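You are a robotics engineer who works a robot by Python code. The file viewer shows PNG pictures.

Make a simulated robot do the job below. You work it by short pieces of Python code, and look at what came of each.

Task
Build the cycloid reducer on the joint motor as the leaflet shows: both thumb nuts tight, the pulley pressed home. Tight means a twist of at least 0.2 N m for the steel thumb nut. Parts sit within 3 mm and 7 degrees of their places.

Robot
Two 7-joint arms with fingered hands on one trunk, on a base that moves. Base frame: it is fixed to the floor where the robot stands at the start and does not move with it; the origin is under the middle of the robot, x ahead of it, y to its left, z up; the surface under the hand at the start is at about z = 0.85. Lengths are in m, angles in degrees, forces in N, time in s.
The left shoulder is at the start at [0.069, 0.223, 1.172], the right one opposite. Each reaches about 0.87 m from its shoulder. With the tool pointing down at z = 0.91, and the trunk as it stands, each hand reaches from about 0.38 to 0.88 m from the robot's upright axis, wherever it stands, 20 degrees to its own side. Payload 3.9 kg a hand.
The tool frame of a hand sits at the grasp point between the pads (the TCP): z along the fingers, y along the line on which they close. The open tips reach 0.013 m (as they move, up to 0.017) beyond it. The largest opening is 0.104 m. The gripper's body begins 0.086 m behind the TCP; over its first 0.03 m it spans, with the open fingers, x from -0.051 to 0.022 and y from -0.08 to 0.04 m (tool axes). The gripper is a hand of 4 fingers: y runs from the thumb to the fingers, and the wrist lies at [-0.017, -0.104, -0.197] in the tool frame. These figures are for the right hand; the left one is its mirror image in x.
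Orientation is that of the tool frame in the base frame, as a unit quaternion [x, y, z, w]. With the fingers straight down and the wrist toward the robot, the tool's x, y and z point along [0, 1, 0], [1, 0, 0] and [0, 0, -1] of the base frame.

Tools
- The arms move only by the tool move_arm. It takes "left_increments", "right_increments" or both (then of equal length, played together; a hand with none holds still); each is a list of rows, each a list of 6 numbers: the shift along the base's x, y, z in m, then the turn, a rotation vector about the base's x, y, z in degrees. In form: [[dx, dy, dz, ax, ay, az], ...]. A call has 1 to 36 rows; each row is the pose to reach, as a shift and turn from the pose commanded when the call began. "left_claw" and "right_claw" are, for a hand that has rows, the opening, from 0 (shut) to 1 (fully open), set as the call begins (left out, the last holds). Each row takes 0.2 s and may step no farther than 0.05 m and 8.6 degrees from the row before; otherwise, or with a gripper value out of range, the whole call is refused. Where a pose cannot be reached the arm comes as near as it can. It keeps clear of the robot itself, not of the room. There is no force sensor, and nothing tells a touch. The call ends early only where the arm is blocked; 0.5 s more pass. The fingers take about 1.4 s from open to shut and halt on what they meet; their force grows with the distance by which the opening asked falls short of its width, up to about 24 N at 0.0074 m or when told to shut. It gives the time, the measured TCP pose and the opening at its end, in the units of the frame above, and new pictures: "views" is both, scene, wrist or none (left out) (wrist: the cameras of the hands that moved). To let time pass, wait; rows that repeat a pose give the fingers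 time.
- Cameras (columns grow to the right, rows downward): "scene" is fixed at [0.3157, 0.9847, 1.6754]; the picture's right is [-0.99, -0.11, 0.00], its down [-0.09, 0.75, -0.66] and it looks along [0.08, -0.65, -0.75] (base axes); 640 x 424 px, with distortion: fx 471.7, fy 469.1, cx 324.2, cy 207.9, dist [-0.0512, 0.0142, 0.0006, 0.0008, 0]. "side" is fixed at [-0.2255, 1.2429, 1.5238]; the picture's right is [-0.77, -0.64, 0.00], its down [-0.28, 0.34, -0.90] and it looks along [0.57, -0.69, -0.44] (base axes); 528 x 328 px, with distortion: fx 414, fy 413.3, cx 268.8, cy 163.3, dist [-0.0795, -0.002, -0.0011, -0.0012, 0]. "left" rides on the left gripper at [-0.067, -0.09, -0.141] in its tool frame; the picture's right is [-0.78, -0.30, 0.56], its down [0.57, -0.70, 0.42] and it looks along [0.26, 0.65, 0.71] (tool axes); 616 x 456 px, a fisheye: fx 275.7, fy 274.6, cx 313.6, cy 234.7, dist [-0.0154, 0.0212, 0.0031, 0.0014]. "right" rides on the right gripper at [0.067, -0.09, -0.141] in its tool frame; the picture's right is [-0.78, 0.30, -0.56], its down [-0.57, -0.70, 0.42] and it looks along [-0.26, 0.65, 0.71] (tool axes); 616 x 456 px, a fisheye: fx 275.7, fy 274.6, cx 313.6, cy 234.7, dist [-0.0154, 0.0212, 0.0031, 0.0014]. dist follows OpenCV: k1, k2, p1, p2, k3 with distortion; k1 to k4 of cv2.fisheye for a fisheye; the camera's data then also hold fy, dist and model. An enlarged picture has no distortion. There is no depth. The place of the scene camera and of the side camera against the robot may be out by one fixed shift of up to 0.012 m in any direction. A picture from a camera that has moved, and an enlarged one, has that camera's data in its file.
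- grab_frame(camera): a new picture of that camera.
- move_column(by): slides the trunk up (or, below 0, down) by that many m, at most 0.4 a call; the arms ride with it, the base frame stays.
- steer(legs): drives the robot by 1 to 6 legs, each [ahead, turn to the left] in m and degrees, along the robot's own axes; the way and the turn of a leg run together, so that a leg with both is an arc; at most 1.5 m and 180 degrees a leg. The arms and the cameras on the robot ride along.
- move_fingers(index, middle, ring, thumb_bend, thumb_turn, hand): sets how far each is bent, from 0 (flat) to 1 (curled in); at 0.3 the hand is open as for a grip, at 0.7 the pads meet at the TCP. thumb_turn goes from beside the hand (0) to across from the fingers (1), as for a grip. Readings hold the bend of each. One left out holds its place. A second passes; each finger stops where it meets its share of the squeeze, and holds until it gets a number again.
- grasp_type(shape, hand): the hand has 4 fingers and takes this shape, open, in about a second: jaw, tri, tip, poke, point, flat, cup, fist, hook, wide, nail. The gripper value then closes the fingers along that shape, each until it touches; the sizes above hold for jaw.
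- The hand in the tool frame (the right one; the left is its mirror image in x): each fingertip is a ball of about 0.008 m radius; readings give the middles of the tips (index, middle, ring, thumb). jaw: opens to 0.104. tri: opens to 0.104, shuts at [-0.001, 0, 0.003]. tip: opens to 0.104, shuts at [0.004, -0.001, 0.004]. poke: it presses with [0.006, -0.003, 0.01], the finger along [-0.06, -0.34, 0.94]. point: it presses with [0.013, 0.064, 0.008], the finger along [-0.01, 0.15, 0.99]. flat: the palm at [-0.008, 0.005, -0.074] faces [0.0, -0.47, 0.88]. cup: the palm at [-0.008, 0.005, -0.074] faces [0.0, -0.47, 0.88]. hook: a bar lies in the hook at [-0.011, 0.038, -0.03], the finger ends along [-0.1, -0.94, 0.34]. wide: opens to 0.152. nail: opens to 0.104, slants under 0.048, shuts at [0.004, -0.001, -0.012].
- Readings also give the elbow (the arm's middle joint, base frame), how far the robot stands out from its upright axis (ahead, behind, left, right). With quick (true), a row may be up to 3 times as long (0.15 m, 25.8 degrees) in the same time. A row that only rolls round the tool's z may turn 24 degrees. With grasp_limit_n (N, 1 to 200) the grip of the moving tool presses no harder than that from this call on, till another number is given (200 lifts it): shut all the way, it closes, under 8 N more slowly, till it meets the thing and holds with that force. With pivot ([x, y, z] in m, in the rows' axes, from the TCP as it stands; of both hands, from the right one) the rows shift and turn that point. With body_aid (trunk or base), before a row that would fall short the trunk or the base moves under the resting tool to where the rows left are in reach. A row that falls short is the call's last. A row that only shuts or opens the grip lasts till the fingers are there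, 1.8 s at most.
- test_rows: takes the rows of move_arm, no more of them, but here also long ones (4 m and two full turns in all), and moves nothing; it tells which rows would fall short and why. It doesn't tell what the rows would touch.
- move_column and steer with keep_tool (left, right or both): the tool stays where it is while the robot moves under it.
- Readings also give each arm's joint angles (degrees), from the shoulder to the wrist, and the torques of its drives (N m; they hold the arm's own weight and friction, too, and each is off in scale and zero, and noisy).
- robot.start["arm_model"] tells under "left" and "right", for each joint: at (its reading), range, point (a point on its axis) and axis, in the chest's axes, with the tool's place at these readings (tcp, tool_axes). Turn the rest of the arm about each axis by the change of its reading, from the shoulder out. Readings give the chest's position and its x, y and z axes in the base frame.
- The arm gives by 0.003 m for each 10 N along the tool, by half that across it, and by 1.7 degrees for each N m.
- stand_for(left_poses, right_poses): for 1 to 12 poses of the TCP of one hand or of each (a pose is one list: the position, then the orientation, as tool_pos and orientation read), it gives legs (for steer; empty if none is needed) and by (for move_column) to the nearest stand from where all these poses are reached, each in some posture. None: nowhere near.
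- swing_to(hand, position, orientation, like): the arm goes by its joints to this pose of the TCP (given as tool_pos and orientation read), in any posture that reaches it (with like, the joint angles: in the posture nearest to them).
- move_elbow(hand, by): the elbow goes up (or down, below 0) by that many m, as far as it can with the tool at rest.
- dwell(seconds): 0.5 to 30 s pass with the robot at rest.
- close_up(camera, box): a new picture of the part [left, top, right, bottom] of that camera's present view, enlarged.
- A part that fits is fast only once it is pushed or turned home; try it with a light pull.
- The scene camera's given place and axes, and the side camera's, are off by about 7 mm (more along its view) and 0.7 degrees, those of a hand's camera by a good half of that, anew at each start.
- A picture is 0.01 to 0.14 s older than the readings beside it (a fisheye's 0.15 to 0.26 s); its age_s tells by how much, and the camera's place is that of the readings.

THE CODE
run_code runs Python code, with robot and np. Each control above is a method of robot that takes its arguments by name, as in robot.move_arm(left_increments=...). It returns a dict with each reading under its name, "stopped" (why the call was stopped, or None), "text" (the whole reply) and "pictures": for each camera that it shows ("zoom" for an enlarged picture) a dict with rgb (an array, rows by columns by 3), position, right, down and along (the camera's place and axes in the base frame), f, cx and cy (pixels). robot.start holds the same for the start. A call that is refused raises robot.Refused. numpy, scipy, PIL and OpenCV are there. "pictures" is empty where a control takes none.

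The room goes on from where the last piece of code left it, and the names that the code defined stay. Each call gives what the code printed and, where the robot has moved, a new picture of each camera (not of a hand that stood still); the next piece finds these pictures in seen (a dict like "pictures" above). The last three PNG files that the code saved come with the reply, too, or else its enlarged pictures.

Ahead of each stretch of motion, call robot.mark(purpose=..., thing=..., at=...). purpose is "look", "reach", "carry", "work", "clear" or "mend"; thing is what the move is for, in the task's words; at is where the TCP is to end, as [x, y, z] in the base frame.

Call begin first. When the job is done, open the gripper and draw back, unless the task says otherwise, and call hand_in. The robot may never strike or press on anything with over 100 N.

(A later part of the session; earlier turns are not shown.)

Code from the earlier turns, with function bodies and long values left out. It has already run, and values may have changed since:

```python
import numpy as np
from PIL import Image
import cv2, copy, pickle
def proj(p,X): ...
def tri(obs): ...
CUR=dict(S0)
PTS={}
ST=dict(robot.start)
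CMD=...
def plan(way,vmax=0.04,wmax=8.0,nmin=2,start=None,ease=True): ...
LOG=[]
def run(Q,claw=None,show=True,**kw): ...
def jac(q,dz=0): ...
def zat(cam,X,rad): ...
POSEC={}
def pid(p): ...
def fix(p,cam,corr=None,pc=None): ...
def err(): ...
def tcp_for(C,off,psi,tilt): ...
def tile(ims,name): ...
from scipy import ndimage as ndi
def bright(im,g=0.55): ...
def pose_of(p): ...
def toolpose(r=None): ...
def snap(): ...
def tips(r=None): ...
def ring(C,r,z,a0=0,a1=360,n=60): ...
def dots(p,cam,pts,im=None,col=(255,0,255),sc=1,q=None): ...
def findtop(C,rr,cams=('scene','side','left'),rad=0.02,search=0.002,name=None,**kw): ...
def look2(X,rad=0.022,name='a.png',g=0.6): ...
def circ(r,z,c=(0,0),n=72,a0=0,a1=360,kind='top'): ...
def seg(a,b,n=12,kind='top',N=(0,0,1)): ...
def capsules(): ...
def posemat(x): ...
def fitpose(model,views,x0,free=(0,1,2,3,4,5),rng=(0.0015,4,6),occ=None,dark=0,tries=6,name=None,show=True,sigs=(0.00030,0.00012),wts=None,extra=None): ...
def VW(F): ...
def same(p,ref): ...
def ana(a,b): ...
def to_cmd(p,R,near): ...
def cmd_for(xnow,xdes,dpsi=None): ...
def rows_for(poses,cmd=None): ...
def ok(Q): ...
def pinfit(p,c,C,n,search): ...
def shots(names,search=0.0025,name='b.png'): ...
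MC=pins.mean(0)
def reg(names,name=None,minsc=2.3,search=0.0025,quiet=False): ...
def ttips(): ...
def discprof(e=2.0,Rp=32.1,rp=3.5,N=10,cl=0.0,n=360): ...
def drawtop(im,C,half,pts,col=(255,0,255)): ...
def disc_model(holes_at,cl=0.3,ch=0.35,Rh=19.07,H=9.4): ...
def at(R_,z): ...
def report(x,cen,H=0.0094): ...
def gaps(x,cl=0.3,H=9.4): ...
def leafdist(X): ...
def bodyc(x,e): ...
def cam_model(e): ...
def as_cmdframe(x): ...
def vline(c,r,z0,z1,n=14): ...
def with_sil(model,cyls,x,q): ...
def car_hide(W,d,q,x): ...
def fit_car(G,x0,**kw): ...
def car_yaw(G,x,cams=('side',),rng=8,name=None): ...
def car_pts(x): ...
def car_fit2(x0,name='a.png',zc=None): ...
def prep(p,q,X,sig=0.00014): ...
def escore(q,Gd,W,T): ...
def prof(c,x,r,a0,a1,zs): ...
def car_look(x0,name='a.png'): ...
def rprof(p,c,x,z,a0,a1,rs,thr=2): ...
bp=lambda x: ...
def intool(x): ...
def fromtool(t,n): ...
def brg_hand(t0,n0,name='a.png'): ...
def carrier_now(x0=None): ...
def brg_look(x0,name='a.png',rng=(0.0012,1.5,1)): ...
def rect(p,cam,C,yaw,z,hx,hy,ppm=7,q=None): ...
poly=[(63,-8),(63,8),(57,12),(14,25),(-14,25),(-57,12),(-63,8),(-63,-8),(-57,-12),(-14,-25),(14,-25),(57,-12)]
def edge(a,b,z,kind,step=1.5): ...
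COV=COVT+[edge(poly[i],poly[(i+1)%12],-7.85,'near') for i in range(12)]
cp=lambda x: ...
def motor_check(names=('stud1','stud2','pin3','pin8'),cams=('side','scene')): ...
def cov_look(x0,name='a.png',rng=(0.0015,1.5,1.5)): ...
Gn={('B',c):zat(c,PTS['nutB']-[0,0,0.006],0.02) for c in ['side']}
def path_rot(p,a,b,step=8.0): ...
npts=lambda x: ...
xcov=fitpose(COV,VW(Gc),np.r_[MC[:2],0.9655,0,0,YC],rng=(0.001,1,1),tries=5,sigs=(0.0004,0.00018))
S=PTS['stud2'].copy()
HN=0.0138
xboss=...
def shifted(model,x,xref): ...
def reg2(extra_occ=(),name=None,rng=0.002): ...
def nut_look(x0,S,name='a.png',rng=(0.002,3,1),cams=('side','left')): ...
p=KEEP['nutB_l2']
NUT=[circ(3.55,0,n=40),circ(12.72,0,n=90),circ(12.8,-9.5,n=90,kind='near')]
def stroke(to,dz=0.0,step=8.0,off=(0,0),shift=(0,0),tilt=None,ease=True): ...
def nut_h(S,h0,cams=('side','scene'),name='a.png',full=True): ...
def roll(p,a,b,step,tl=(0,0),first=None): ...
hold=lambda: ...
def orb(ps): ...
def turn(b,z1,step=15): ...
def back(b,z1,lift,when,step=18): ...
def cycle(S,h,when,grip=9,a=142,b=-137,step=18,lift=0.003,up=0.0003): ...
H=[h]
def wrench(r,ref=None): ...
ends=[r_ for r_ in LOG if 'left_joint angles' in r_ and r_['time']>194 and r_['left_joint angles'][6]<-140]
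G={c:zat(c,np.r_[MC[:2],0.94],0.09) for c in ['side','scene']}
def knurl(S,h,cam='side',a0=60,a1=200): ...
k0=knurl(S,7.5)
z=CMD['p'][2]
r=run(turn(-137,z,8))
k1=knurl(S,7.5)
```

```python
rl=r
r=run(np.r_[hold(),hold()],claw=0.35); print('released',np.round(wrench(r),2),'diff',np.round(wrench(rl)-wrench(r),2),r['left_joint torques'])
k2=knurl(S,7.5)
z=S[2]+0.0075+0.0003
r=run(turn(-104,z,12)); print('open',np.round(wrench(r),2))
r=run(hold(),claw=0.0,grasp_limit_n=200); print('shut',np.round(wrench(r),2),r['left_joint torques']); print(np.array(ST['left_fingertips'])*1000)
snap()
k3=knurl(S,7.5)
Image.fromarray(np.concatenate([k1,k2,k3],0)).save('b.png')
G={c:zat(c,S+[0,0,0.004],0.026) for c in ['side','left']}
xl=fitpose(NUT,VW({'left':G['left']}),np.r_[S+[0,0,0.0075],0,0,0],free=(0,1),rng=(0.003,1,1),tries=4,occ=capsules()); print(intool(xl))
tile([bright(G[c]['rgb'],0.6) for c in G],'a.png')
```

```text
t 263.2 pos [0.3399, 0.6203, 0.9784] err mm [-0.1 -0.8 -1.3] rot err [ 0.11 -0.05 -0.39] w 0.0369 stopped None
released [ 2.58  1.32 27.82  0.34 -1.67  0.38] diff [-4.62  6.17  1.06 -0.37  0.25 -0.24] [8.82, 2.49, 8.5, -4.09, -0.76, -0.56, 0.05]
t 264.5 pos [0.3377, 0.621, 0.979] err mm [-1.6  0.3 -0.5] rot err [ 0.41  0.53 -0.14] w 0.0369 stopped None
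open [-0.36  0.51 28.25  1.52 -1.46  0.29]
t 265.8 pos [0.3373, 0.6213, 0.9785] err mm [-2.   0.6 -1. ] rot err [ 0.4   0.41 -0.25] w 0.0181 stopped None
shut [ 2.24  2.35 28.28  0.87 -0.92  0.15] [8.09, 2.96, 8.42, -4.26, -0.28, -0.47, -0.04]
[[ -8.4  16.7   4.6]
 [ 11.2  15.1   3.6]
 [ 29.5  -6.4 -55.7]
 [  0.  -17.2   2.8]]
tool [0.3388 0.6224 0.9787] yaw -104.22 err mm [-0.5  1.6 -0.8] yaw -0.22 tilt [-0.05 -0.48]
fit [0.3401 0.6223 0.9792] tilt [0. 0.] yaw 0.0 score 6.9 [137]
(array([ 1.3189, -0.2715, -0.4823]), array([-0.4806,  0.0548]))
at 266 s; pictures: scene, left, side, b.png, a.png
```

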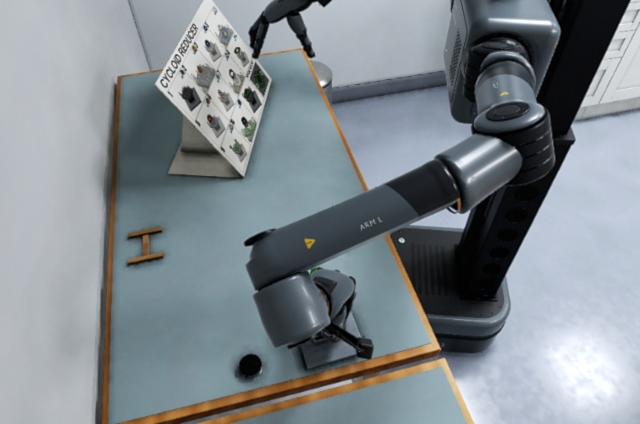

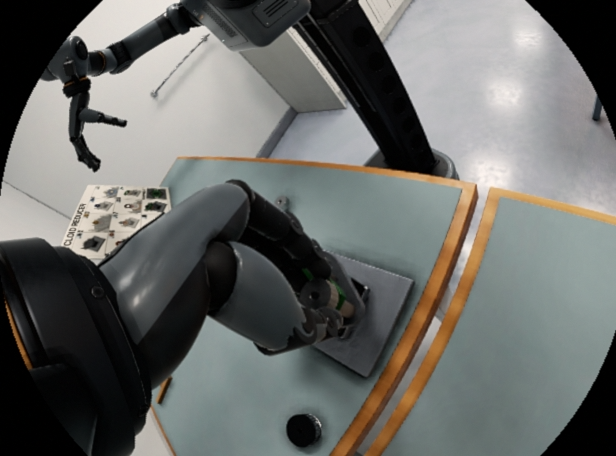

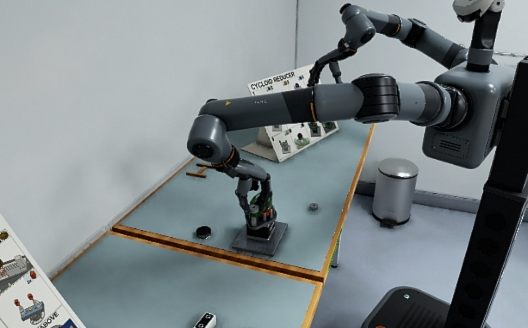

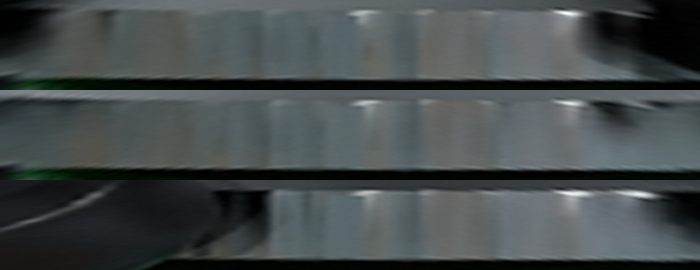

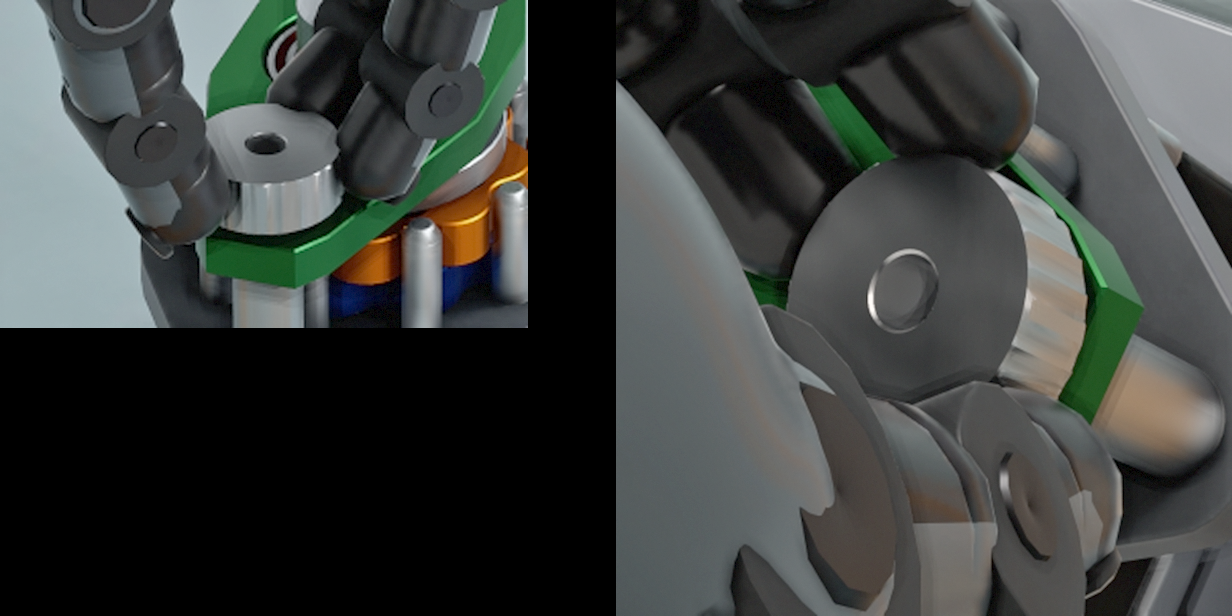

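```python
def kshift(a,b,lo=330,hi=560):
    f=lambda k:(lambda v:v-ndi.gaussian_filter1d(v,30,axis=0))(k[22:72].astype(float).mean(0))
    A,B=f(a),f(b); sh=np.arange(-160,161); c=[np.corrcoef(A[lo:hi].ravel(),np.roll(B,-s,0)[lo:hi].ravel())[0,1] for s in sh]
    pk=[i for i in np.argsort(c)[::-1] if 0<i<len(sh)-1 and c[i]>c[i-1] and c[i]>c[i+1]][:3]
    return ' '.join('%.1f(%.2f)'%(sh[i]*0.2,c[i]) for i in pk)
print('k0->k1',kshift(k0,k1),' k1->k3',kshift(k1,k3))
KS=[k3]
for b in (-119,-134):
    r=run(turn(b,z,7)); KS.append(knurl(S,7.5)); print('   ',np.round(wrench(r),2),r['left_joint torques'],np.round(np.array(ST['left_fingertips'])[[0,1,3],1]*1000,1),kshift(KS[-2],KS[-1]))
snap()
Image.fromarray(np.concatenate(KS,0)).save('b.png')
H.append(nut_h(S,7.4))
```

```text
k0->k1 -21.8(0.56) -9.2(0.29) 18.0(0.25)  k1->k3 1.0(0.76) 16.0(0.61) -30.4(0.40)
t 267.0 pos [0.3401, 0.6206, 0.9796] err mm [ 0.5 -0.4  0.1] rot err [ 0.17  0.19 -0.18] w 0.0158 stopped None
    [ 1.01  3.09 27.23  0.32 -1.08  0.04] [7.56, 3.58, 7.49, -4.08, -0.69, -1.08, -0.13] [ 16.7  14.9 -16.3] -0.8(0.93) -31.2(0.37) -19.2(0.26)
t 268.1 pos [0.3405, 0.6205, 0.9797] err mm [ 0.6 -0.6  0.2] rot err [0.55 0.15 0.31] w 0.0149 stopped None
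    [-1.4   0.89 28.91  0.57 -1.78  0.04] [8.0, 4.27, 7.84, -3.93, -1.08, -1.32, -0.08] [ 16.7  14.9 -15.8] -10.4(0.82) 29.6(0.55) -23.0(0.28)
tool [0.34   0.6208 0.9787] yaw -133.55 err mm [ 0.  -0.3 -0.8] yaw 0.45 tilt [ 0.07 -0.45]
nut top [ 0.12 -0.09  7.44] tilt [ 1.  -1.6]
height by side view 7.63 (down on the cover: 7.44)
at 268 s; pictures: scene, left, side, b.png, a.png
```

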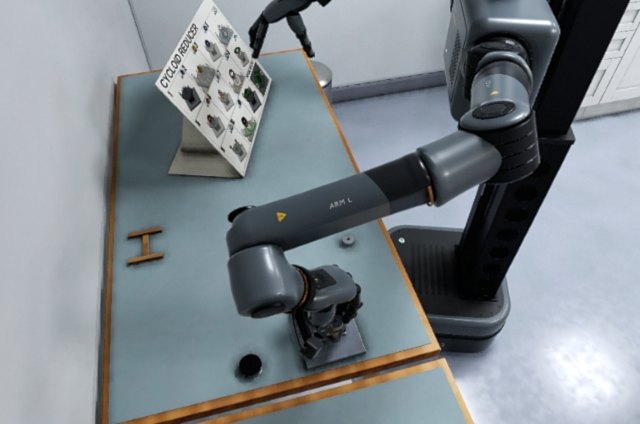

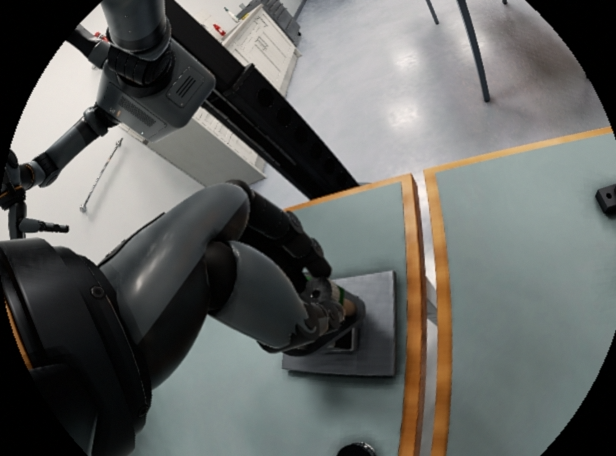

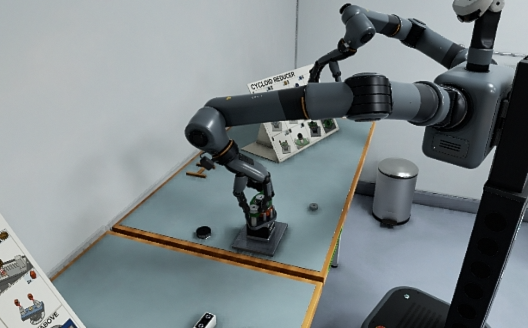

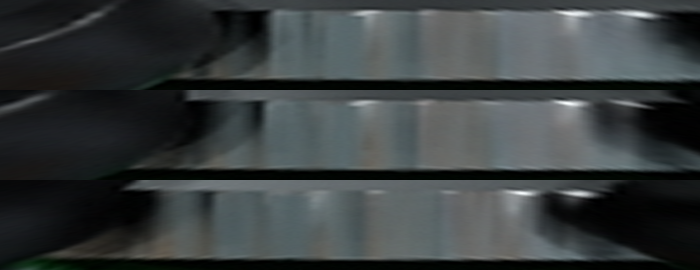

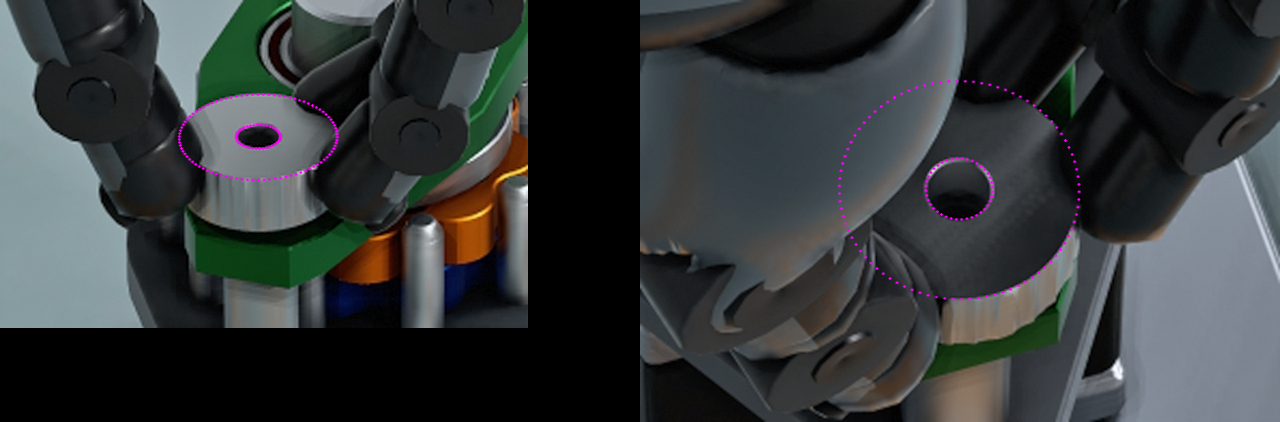

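```python
Q=turn(-147,z,7); assert ok(Q)
r=run(Q); KS.append(knurl(S,7.5)); print('   ',np.round(wrench(r),2),r['left_joint torques'],np.round(np.array(ST['left_fingertips'])[[0,1,3],1]*1000,1),kshift(KS[-2],KS[-1],280,500))
snap()
Image.fromarray(np.concatenate(KS[-3:],0)).save('b.png')
G={c:zat(c,np.r_[MC[:2],0.96],0.075) for c in ['side','scene']}
tile([dots(G[c],c,cp(xcov),im=bright(G[c]['rgb'],0.7)) for c in G],'a.png')
```

```text
4 rows: every row is in reach
t 269.1 pos [0.3379, 0.6236, 0.9773] err mm [-2.3  2.5 -2.2] rot err [0.47 0.14 0.38] w 0.015 stopped None
    [-2.99 -6.02 28.02  0.71 -2.71  0.03] [8.94, 3.28, 8.32, -2.31, -0.03, -0.99, -0.22] [ 14.1  15.4 -16.2] 11.4(0.63) -7.6(0.38) 23.8(0.31)
tool [0.3369 0.623  0.9779] yaw -146.52 err mm [-3.4  1.8 -1.6] yaw 0.47 tilt [-0.24 -0.45]
at 269 s; pictures: scene, left, side, b.png, a.png
```

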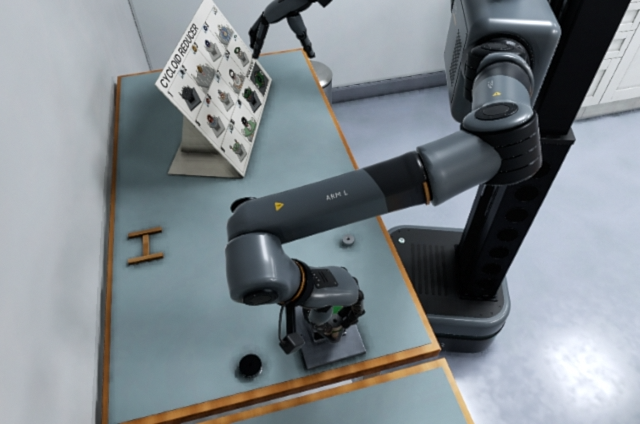

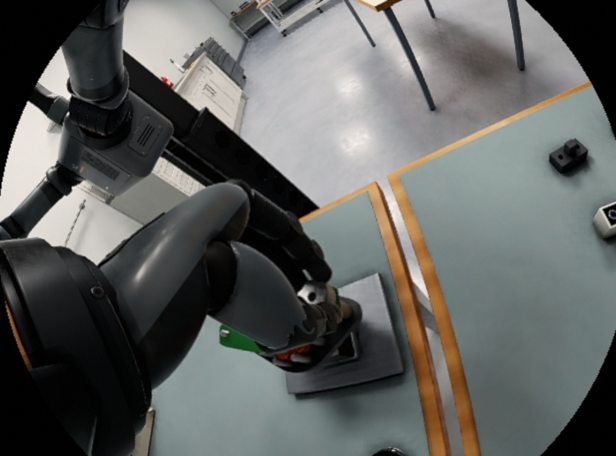

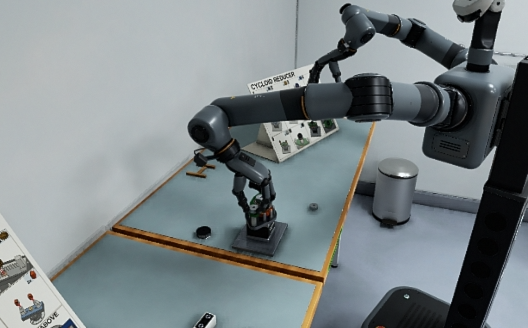

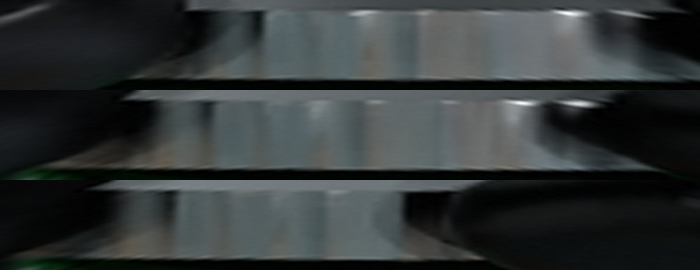

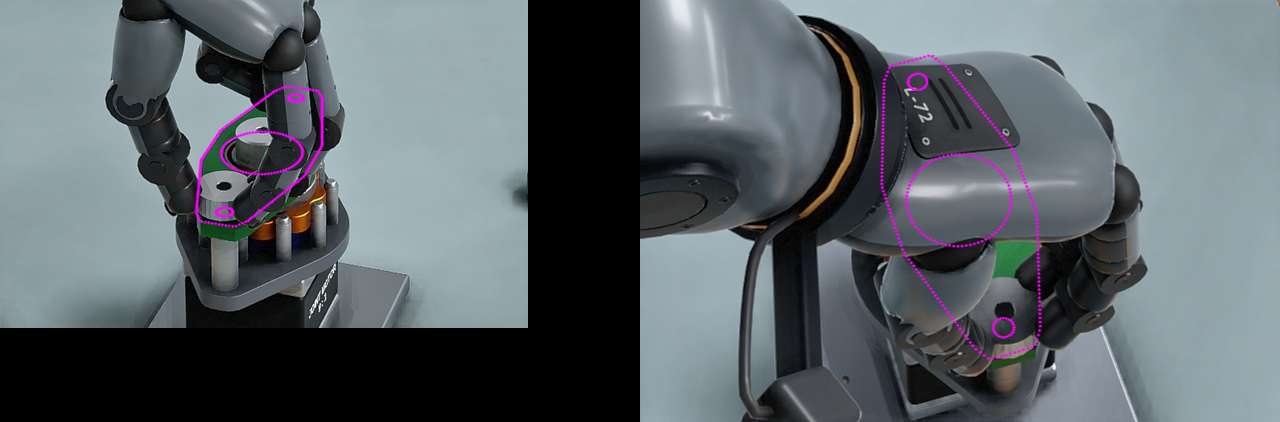

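```python
rl=r
xnA=fitpose(NUT,[(Gn[('A','side')],fix(Gn[('A','side')],'side'))]+VW({'scene':zat('scene',PTS['nutA']-[0,0,0.005],0.02)}),np.r_[PTS['nutA'],0,0,0],free=(0,1,2),rng=(0.0008,1,1),tries=4)
psi=-70.0; tl=np.array([-0.4,0.3])
pg=tcp_for(xnA[:3],(0.0012,-0.0003,0),psi,(0,0))+np.array([0.0005,-0.0008,0]); pg[2]=0.8650
p0=CMD['p'].copy()
Q=plan([(p0+[0,0,0.026],CMD['psi']+3),(p0+[0.0,-0.05,0.04],-132,tl),([0.334,0.45,0.995],-98,tl),(pg+[0,0.012,0.07],-76,tl),(pg+[0,0,0.024],psi,tl)],vmax=0.036,wmax=8.3)
print(np.round(Q[:,:4],3).tolist()); assert ok(np.r_[Q,[np.r_[pg,psi,tl]]])
robot.mark(purpose="clear",thing="thumb nut",at=[float(v) for v in p0+[0,0,0.026]])
r=run(hold(),claw=0.38); print('diff',np.round(wrench(rl)-wrench(r),2),r['left_joint torques'])
KS.append(knurl(S,7.5))
robot.mark(purpose="reach",thing="second thumb nut",at=[float(v) for v in pg])
r=run(Q)
snap()
KS.append(knurl(S,7.5))
Image.fromarray(np.concatenate(KS[-3:],0)).save('b.png')
print(np.array(ST['left_fingertips'])*1000)
Gc={c:zat(c,np.r_[MC[:2],0.962],0.066 if c=='scene' else 0.05) for c in ['scene','side']}
xcov2=fitpose(COV,VW(Gc),xcov,rng=(0.001,1,1),tries=5,sigs=(0.0004,0.00018),occ=[(S+[0,0,0.002],0.015)]); report(xcov2,MC[:2],0.008)
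Gl=zat('left',xnA[:3],0.03)
xl=fitpose(NUT,VW({'left':Gl}),xnA,free=(0,1),rng=(0.003,1,1),tries=4,occ=capsules()); print(intool(xl))
tile([dots(Gc[c],c,cp(xcov2),im=bright(Gc[c]['rgb'],0.7)) for c in Gc]+[dots(Gl,'left',npts(xl),im=bright(Gl['rgb'],0.7))],'a.png')
```

```text
fit [0.332  0.3664 0.8644] tilt [0. 0.] yaw 0.0 score 7.3 [173, 172]
[[0.34, 0.621, 0.996, -145.622], [0.34, 0.608, 1.014, -139.823], [0.34, 0.575, 1.019, -133.049], [0.34, 0.546, 1.018, -125.418], [0.338, 0.518, 1.014, -117.787], [0.337, 0.492, 1.008, -110.155], [0.335, 0.465, 1.0, -102.524], [0.334, 0.439, 0.99, -94.893], [0.333, 0.412, 0.974, -87.262], [0.332, 0.388, 0.952, -79.989], [0.332, 0.372, 0.923, -73.885], [0.332, 0.366, 0.9, -71.075], [0.332, 0.365, 0.889, -70.0]]
14 rows: every row is in reach
t 270.6 pos [0.339, 0.6201, 0.9776] err mm [-1.2 -1.  -1.9] rot err [ 0.31  0.09 -0.39] w 0.0397 stopped None
diff [-5.42 -8.69 -0.54  1.04 -0.81 -0.59] [9.18, 4.0, 8.6, -4.48, -0.83, -0.61, 0.02]
t 273.7 pos [0.3296, 0.3649, 0.8871] err mm [-1.9  0.  -1.9] rot err [ 0.27  0.42 -0.08] w 0.0392 stopped None
tool [0.3289 0.3661 0.8865] yaw -70.05 err mm [-2.6  1.2 -2.5] yaw -0.04 tilt [ 0.14 -0.32]
[[ -9.1  27.6   4.1]
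 [ 10.9  26.8   4.2]
 [ 30.3  -7.  -54. ]
 [ -0.1 -29.4   3.6]]
fit [0.3599 0.5717 0.9653] tilt [0.3 0.2] yaw 112.2 score 10.4 [324, 307]
top [ 0.14 -0.53 15.76] tilt 0.4 low side -58 bottom [ 0.11 -0.48  7.76]
fit [0.3314 0.3661 0.8644] tilt [0. 0.] yaw 0.0 score 6.8 [160]
(array([ 2.3461,  0.7416, 22.1312]), array([-0.0185,  0.2563]))
at 274 s; pictures: scene, left, side, b.png, a.png
```

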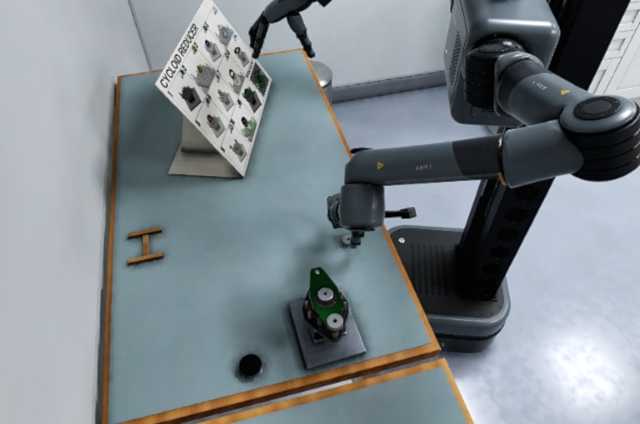

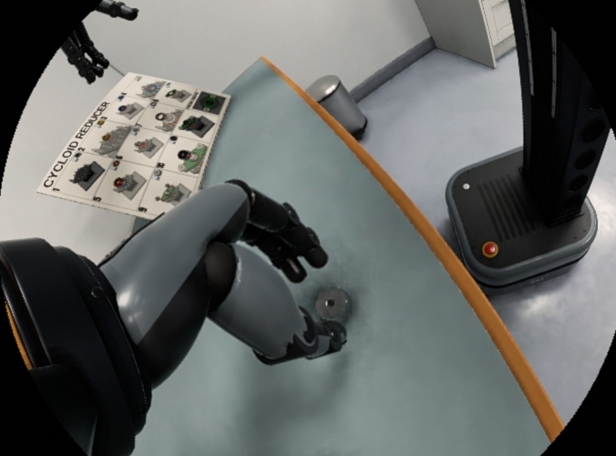

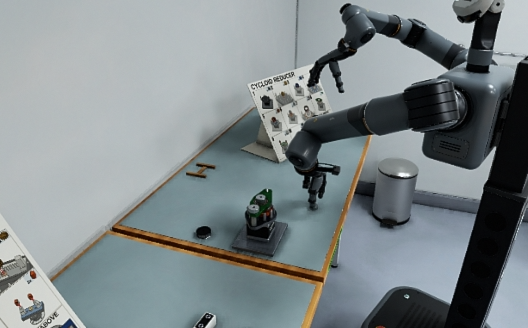

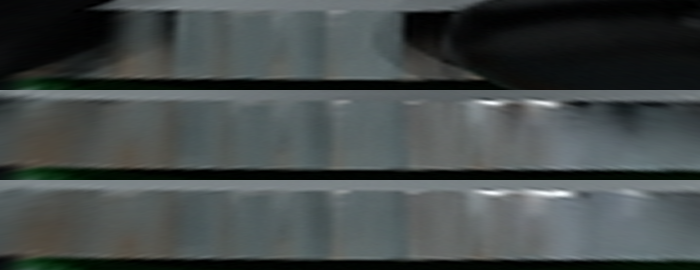

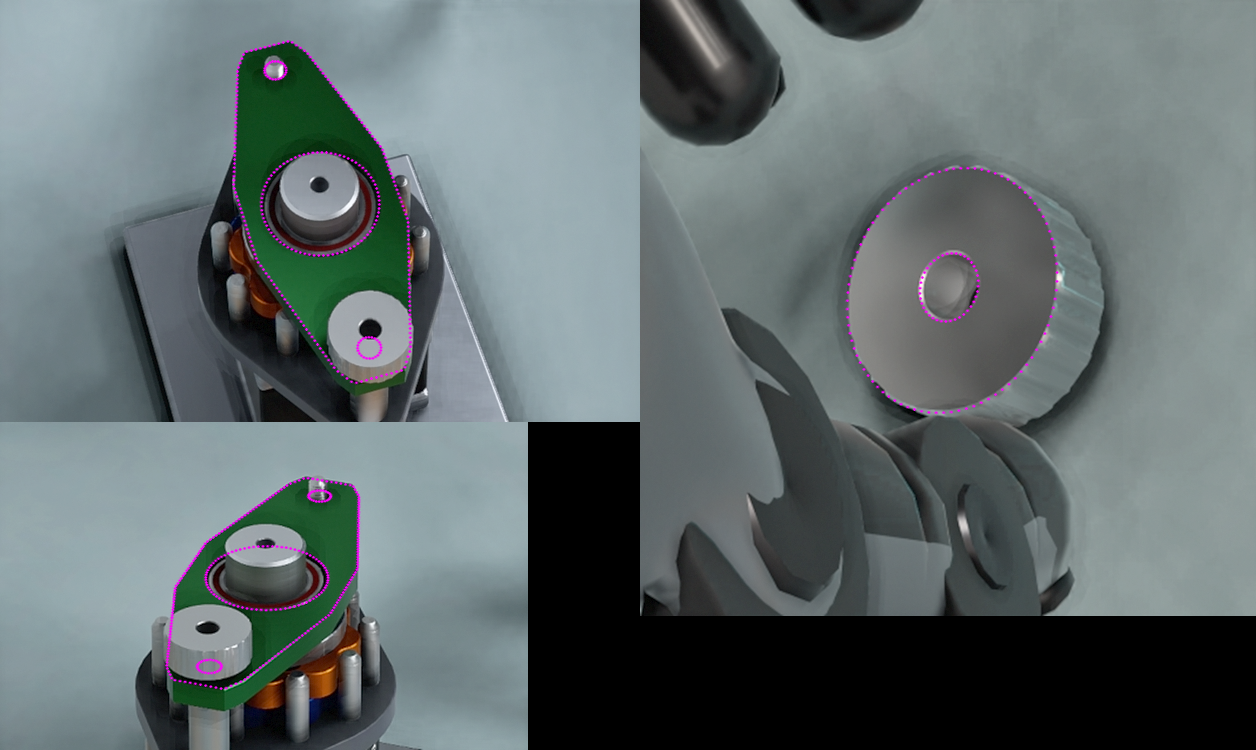

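```python
xcov=xcov2.copy(); REGM=COV+shifted([circ(11.55,0,n=70),circ(3.1,0,n=30),circ(12.5,-1,n=50,kind='near')],xboss,xcov)
S2=S.copy(); K2=KS[-1]
pg=pg+np.array([0.0019,-0.0008,0.0005])
Q=plan([(pg,psi,tl)],vmax=0.011)
r=run(Q)
r=run([Q[-1]],claw=0.0,grasp_limit_n=10)
snap()
print(np.array(ST['left_fingertips'])*1000)
G={c:zat(c,xnA[:3],0.03) for c in ['side','left']}
xl=fitpose(NUT,VW({'left':G['left']}),xnA,free=(0,1,3,4),rng=(0.003,2,1),tries=6,occ=capsules()); print(intool(xl))
tile([bright(G['side']['rgb'],0.6),dots(G['left'],'left',npts(xl),im=bright(G['left']['rgb'],0.7))],'a.png')
```

```text
t 274.7 pos [0.3315, 0.3645, 0.8642] err mm [-1.9  0.4 -1.3] rot err [ 0.18  0.29 -0.19] w 0.0392 stopped None
t 276.0 pos [0.3315, 0.3644, 0.8646] err mm [-1.9  0.3 -0.9] rot err [ 0.29  0.31 -0.19] w 0.017 stopped None
tool [0.3315 0.3653 0.8635] yaw -70.18 err mm [-1.9  1.2 -2. ] yaw -0.18 tilt [ 0.18 -0.19]
[[ -8.1  13.9   4.4]
 [ 10.3  14.5   4.2]
 [ 30.1  -7.4 -55. ]
 [ -0.2 -21.5   4. ]]
fit [0.3315 0.3687 0.8644] tilt [-0.9  0.9] yaw 0.0 score 6.7 [149]
(array([ 1.1415, -3.2147, -0.8872]), array([ 1.2877, -0.3102]))
at 276 s; pictures: scene, left, side, a.png
```

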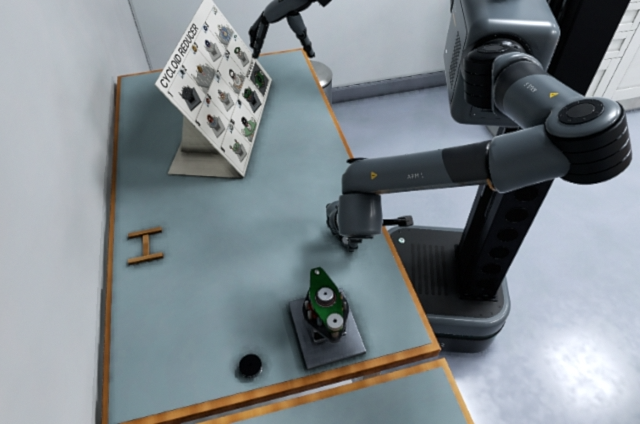

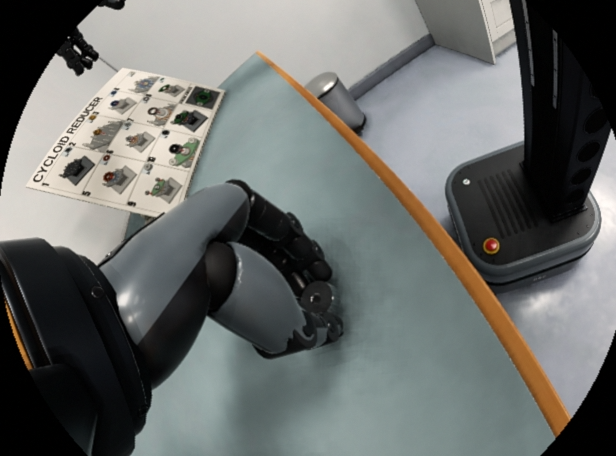

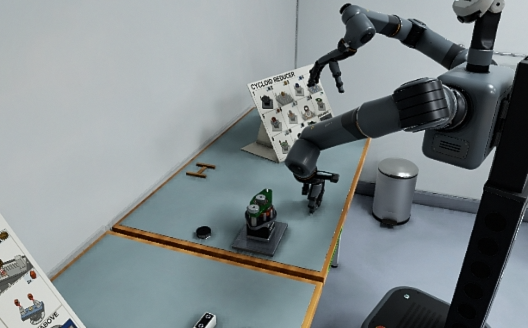

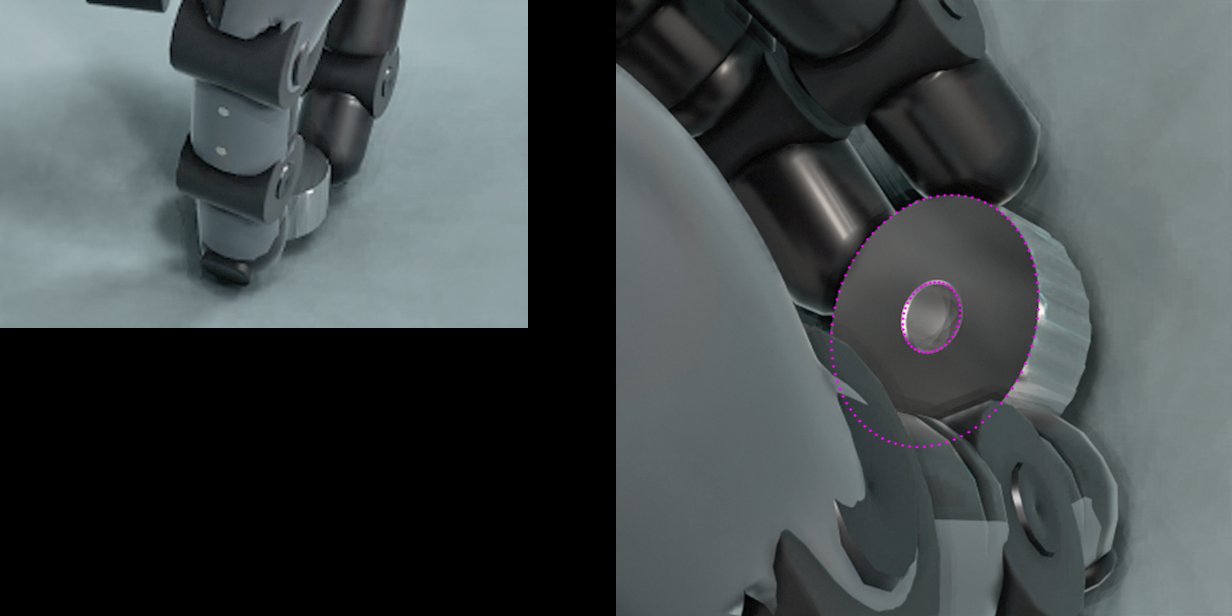

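```python
S=PTS['stud1'].copy()
offn=np.array([0.0012,-0.0028,-0.0006]); tl=np.array([-0.7,-0.4]); psi=42.0
xdes=np.r_[S[:2],S[2]+HN+0.0022,0,0,0]
ph=tcp_for(xdes[:3],offn,psi,tl)-np.array([-0.0002,0.0026,0.0002]); print(ph)
p0=CMD['p'].copy()
Q=plan([(p0+[0.001,0.001,0.03],-66),([0.345,0.395,0.955],-35,tl),([0.368,0.465,1.0],10,tl),(ph+[-0.002,-0.008,0.013],38,tl),(ph+[0,0,0.005],psi,tl),(ph,psi,tl)],vmax=0.028,wmax=8.2)
print(np.round(Q[:,:4],3).tolist()); assert ok(Q)
robot.mark(purpose="carry",thing="second thumb nut",at=[float(v) for v in ph-[0,0,0.004]])
r=run(Q)
snap()
print(np.array(ST['left_fingertips'])*1000)
p=zat('left',xcov[:3],0.075); Image.fromarray(bright(p['rgb'],0.7)).save('b.png')
G={c:zat(c,xdes[:3]-[0,0,0.01],0.03) for c in ['scene','side','left']}
tile([bright(G[c]['rgb'],0.6) for c in G],'a.png')
```

```text
[0.383  0.5218 0.9869]
[[0.334, 0.364, 0.879, -68.653], [0.335, 0.366, 0.901, -64.606], [0.337, 0.372, 0.921, -56.9], [0.34, 0.379, 0.935, -49.18], [0.343, 0.388, 0.946, -41.458], [0.346, 0.397, 0.957, -33.734], [0.349, 0.407, 0.967, -26.009], [0.353, 0.418, 0.978, -18.285], [0.357, 0.43, 0.987, -10.56], [0.361, 0.443, 0.995, -2.836], [0.365, 0.456, 0.999, 4.889], [0.369, 0.469, 1.0, 12.613], [0.373, 0.482, 1.0, 20.338], [0.376, 0.496, 1.0, 28.062], [0.38, 0.51, 1.0, 35.787], [0.383, 0.52, 0.996, 41.199], [0.383, 0.522, 0.987, 42.0]]
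17 rows: left hand would fall short: row 8, 9, 10, 11, 12, 13, 14, 15 (row 8: joint 2, 4 at its end (1 is at the shoulder); short by 0.004 m and 2.0 degrees; another posture of the arm reaches the last pose; with body_aid the robot looks for a place from which the rows are in reach)
Traceback (most recent call last):
  File "code164", line 7, in <module>
    print(np.round(Q[:,:4],3).tolist()); assert ok(Q)
                                                ~~^^^
AssertionError
at 276 s; pictures: scene, side
```

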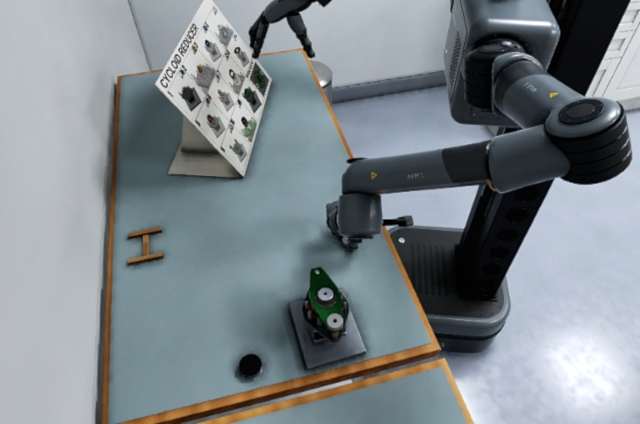

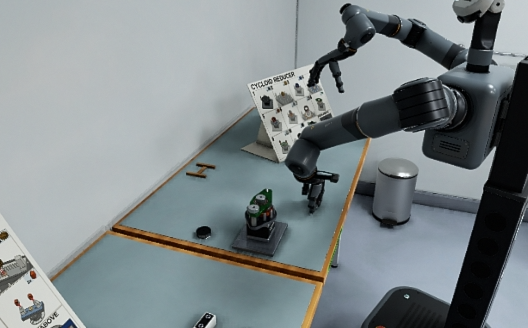

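```python
Q=plan([(p0+[0.002,0.002,0.03],-68),([0.368,0.41,0.955],-52,tl),([0.405,0.48,0.997],-15,tl),([0.397,0.515,0.999],22,tl),(ph+[0.001,0,0.006],40,tl),(ph,psi,tl)],vmax=0.028,wmax=8.2)
print(np.round(Q[:,:4],3).tolist()); assert ok(Q)
robot.mark(purpose="carry",thing="second thumb nut",at=[float(v) for v in ph-[0,0,0.004]])
r=run(Q)
snap()
print(np.array(ST['left_fingertips'])*1000, ST['left_joint angles'])
p=zat('left',xcov[:3],0.075); Image.fromarray(bright(p['rgb'],0.7)).save('b.png')
G={c:zat(c,xdes[:3]-[0,0,0.01],0.03) for c in ['scene','side','left']}
tile([bright(G[c]['rgb'],0.6) for c in G],'a.png')
```

```text
[[0.334, 0.365, 0.879, -69.398], [0.336, 0.367, 0.901, -67.347], [0.345, 0.378, 0.923, -63.119], [0.357, 0.394, 0.941, -57.894], [0.369, 0.412, 0.956, -51.304], [0.38, 0.429, 0.97, -43.555], [0.39, 0.445, 0.981, -35.807], [0.398, 0.46, 0.99, -28.058], [0.404, 0.473, 0.995, -20.309], [0.405, 0.483, 0.997, -12.56], [0.404, 0.492, 0.998, -4.811], [0.403, 0.5, 0.998, 2.937], [0.401, 0.507, 0.999, 10.686], [0.398, 0.513, 0.999, 18.435], [0.395, 0.517, 0.999, 26.184], [0.388, 0.521, 0.997, 33.932], [0.384, 0.522, 0.993, 39.357], [0.383, 0.522, 0.987, 42.0]]
18 rows: every row is in reach
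t 280.0 pos [0.3805, 0.5217, 0.9869] err mm [-2.5 -0.1 -0. ] rot err [-0.43 -0.35 -0.16] w 0.0156 stopped None
tool [0.3804 0.5231 0.9873] yaw 41.86 err mm [-2.6  1.3  0.4] yaw -0.14 tilt [-0.09 -0.43]
[[ -8.1  13.9   4.4]
 [ 10.3  14.5   4.2]
 [ 30.5  -4.3 -65.7]
 [ -0.2 -20.2   3.1]] [59.2, 141.9, -88.6, 141.0, 55.4, -40.2, 82.0]
at 280 s; pictures: scene, left, side, b.png, a.png
```

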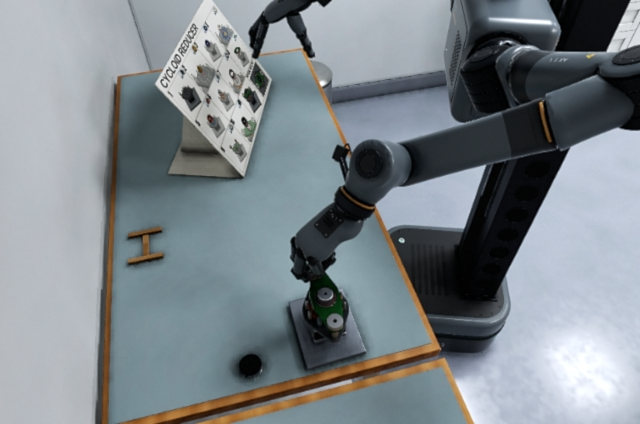

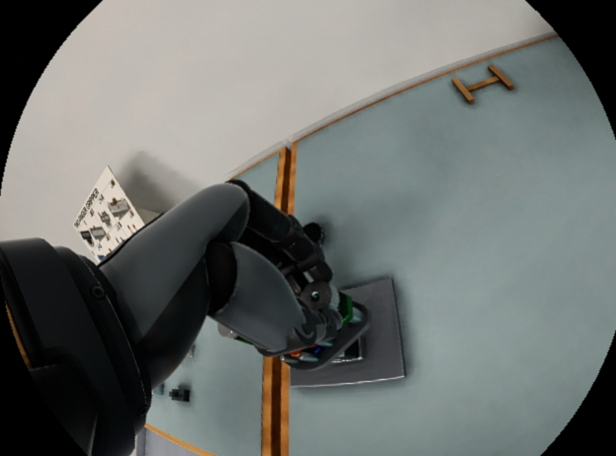

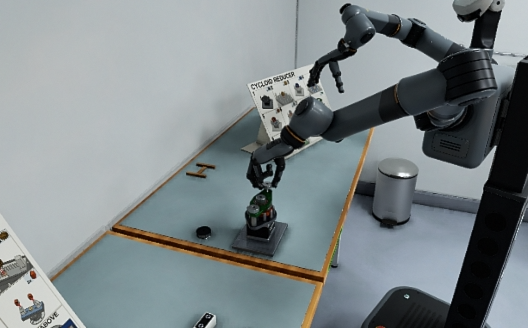

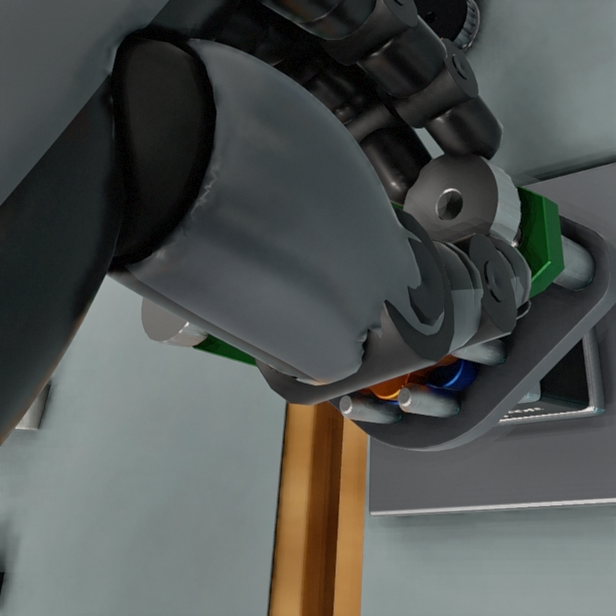

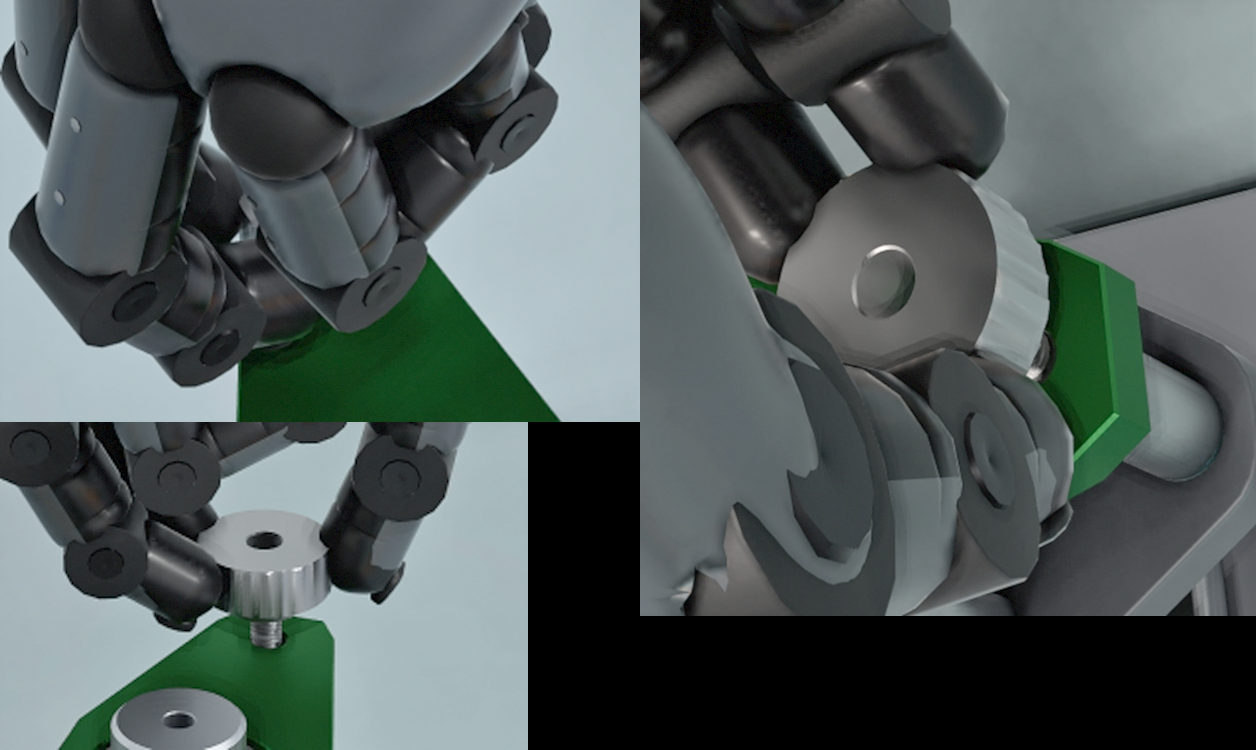

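```python
def part(model,f):
    out=[]
    for m in model:
        k=f(m['P']*1000)
        if k.any(): out.append(dict(P=m['P'][k],T=m['T'][k],N=m['N'][k],kind=m['kind']))
    return out
fine=[edge(poly[i],poly[(i+1)%12],z_,k_,0.5) for i in range(12) for z_,k_ in ((-0.15,'top'),(-7.85,'near'))]
END1=part(fine,lambda P:P[:,0]<-47)
def reg3(name=None):
    key=pid(CUR['left']); POSEC.pop(key,None)
    p=zat('left',S-[0,0,0.008],0.022); x=fitpose(END1,VW({'left':p}),xcov,free=(0,1),rng=(0.003,1,0.5),tries=6,occ=capsules()+[(xdes[:3]-[0,0,0.005],0.0135)],show=False,sigs=(0.0003,0.00012),name=name)
    POSEC[key]=np.r_[0,0,0,xcov[:3]-x[:3]]; print('reg3',np.round(POSEC[key][3:]*1000,2))
reg3('b.png')
xa,G=nut_look(xdes,S,rng=(0.0015,3,1))
```

```text
reg3 [2.61 2.55 0.  ]
nut top [ 0.35  0.94 17.83] tilt [-0.5  0.2] bottom [0.31 0.82 4.03]
nut top [-0.48  1.11 16.2 ] tilt [0.2 0.5] bottom [-0.61  1.15  2.4 ]
at 280 s; pictures: b.png, a.png
```

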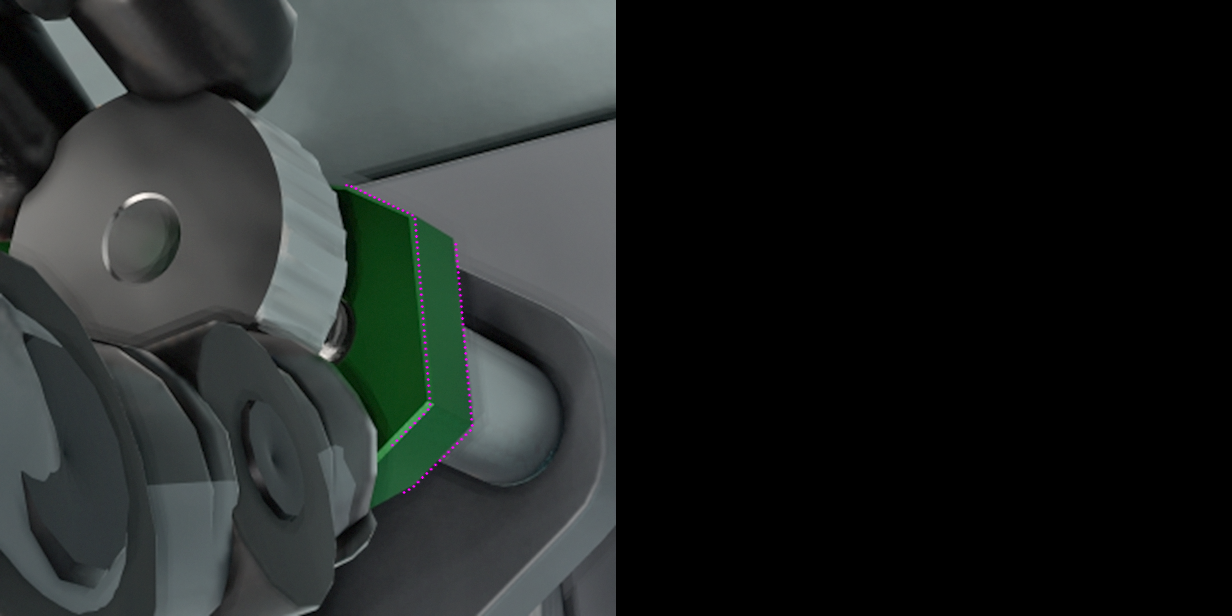

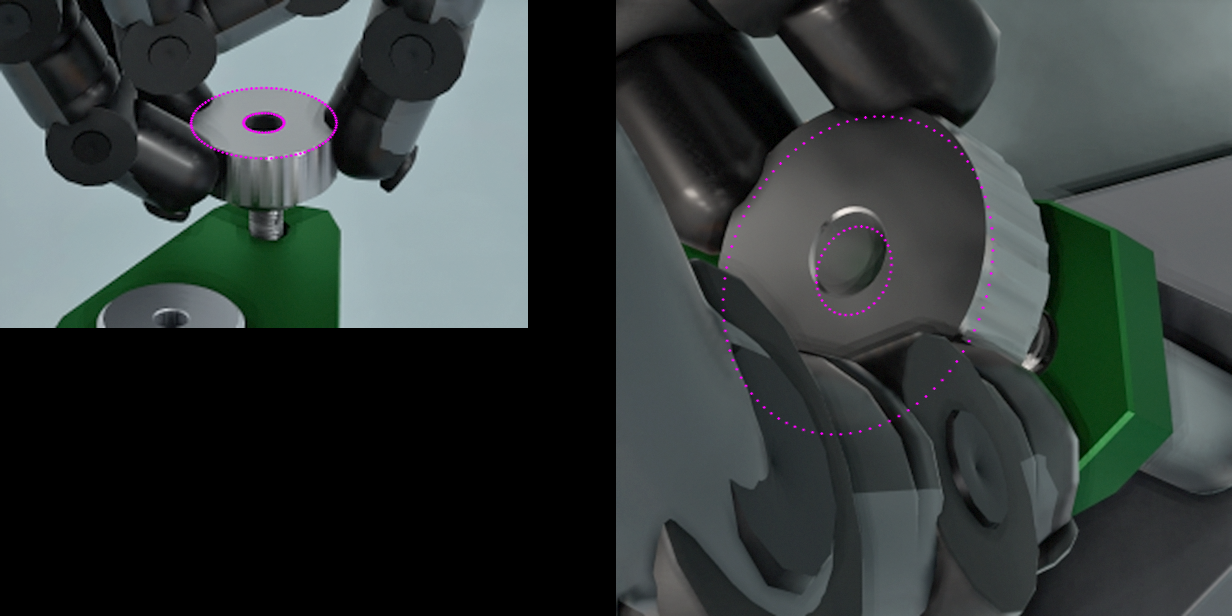

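```python
sv=POSEC[pid(CUR['left'])].copy()
o=shots(['pin1','pin2','pin3','pin4'],0.003,'b.png')
pl=zat('left',S+[0,0,0.008],0.02); ps=zat('side',S+[0,0,0.008],0.016)
ql,qs=fix(pl,'left'),fix(ps,'side')
x1=fitpose([circ(3.55,0,n=40)],[(pl,ql)],np.r_[S+[0.0003,0.001,0.0178],0,0,0],free=(0,1),rng=(0.0015,1,1),tries=5,sigs=(0.0002,0.0001))
x2=fitpose(NUT[:2],[(ps,qs)],np.r_[S+[-0.0004,0.001,0.0162],0,0,0],free=(0,2),rng=(0.001,1,1),tries=5,sigs=(0.0003,0.00015))
X,e=tri([(ql,proj(ql,x1[:3])[0]),(qs,proj(qs,x2[:3])[0])]); print(np.round((X-S)*1000,2),e*1000)
mk=np.r_[npts(np.r_[X,0,0,0]),circ(3,-4.5,n=20)['P']+S,circ(3.6,-6.4,n=30)['P']+xcov[:3]+posemat(xcov)@[-0.053,0,0.0064],(np.concatenate([m['P'] for m in END1])@posemat(xcov).T+xcov[:3])[::3]]
tile([dots(ps,'side',mk,im=bright(ps['rgb'],0.6)),dots(pl,'left',mk,im=bright(pl['rgb'],0.6))],'a.png')
```

```text
pin1 [-0.95 -2.32] s 2.5 | pin2 [ 0.28 -1.23] s 3.4 | pin3 [ 0.07 -1.53] s 3.6 | pin4 [-2.34 -1.66] s 1.9 | 
fit [0.3806 0.5243 0.9895] tilt [0. 0.] yaw 0.0 score 6.8 [40]
fit [0.3794 0.5244 0.9879] tilt [0. 0.] yaw 0.0 score 7.9 [130]
[ 0.22  1.27 16.54] [0.7819 0.7819]
at 280 s; pictures: b.png, a.png
```

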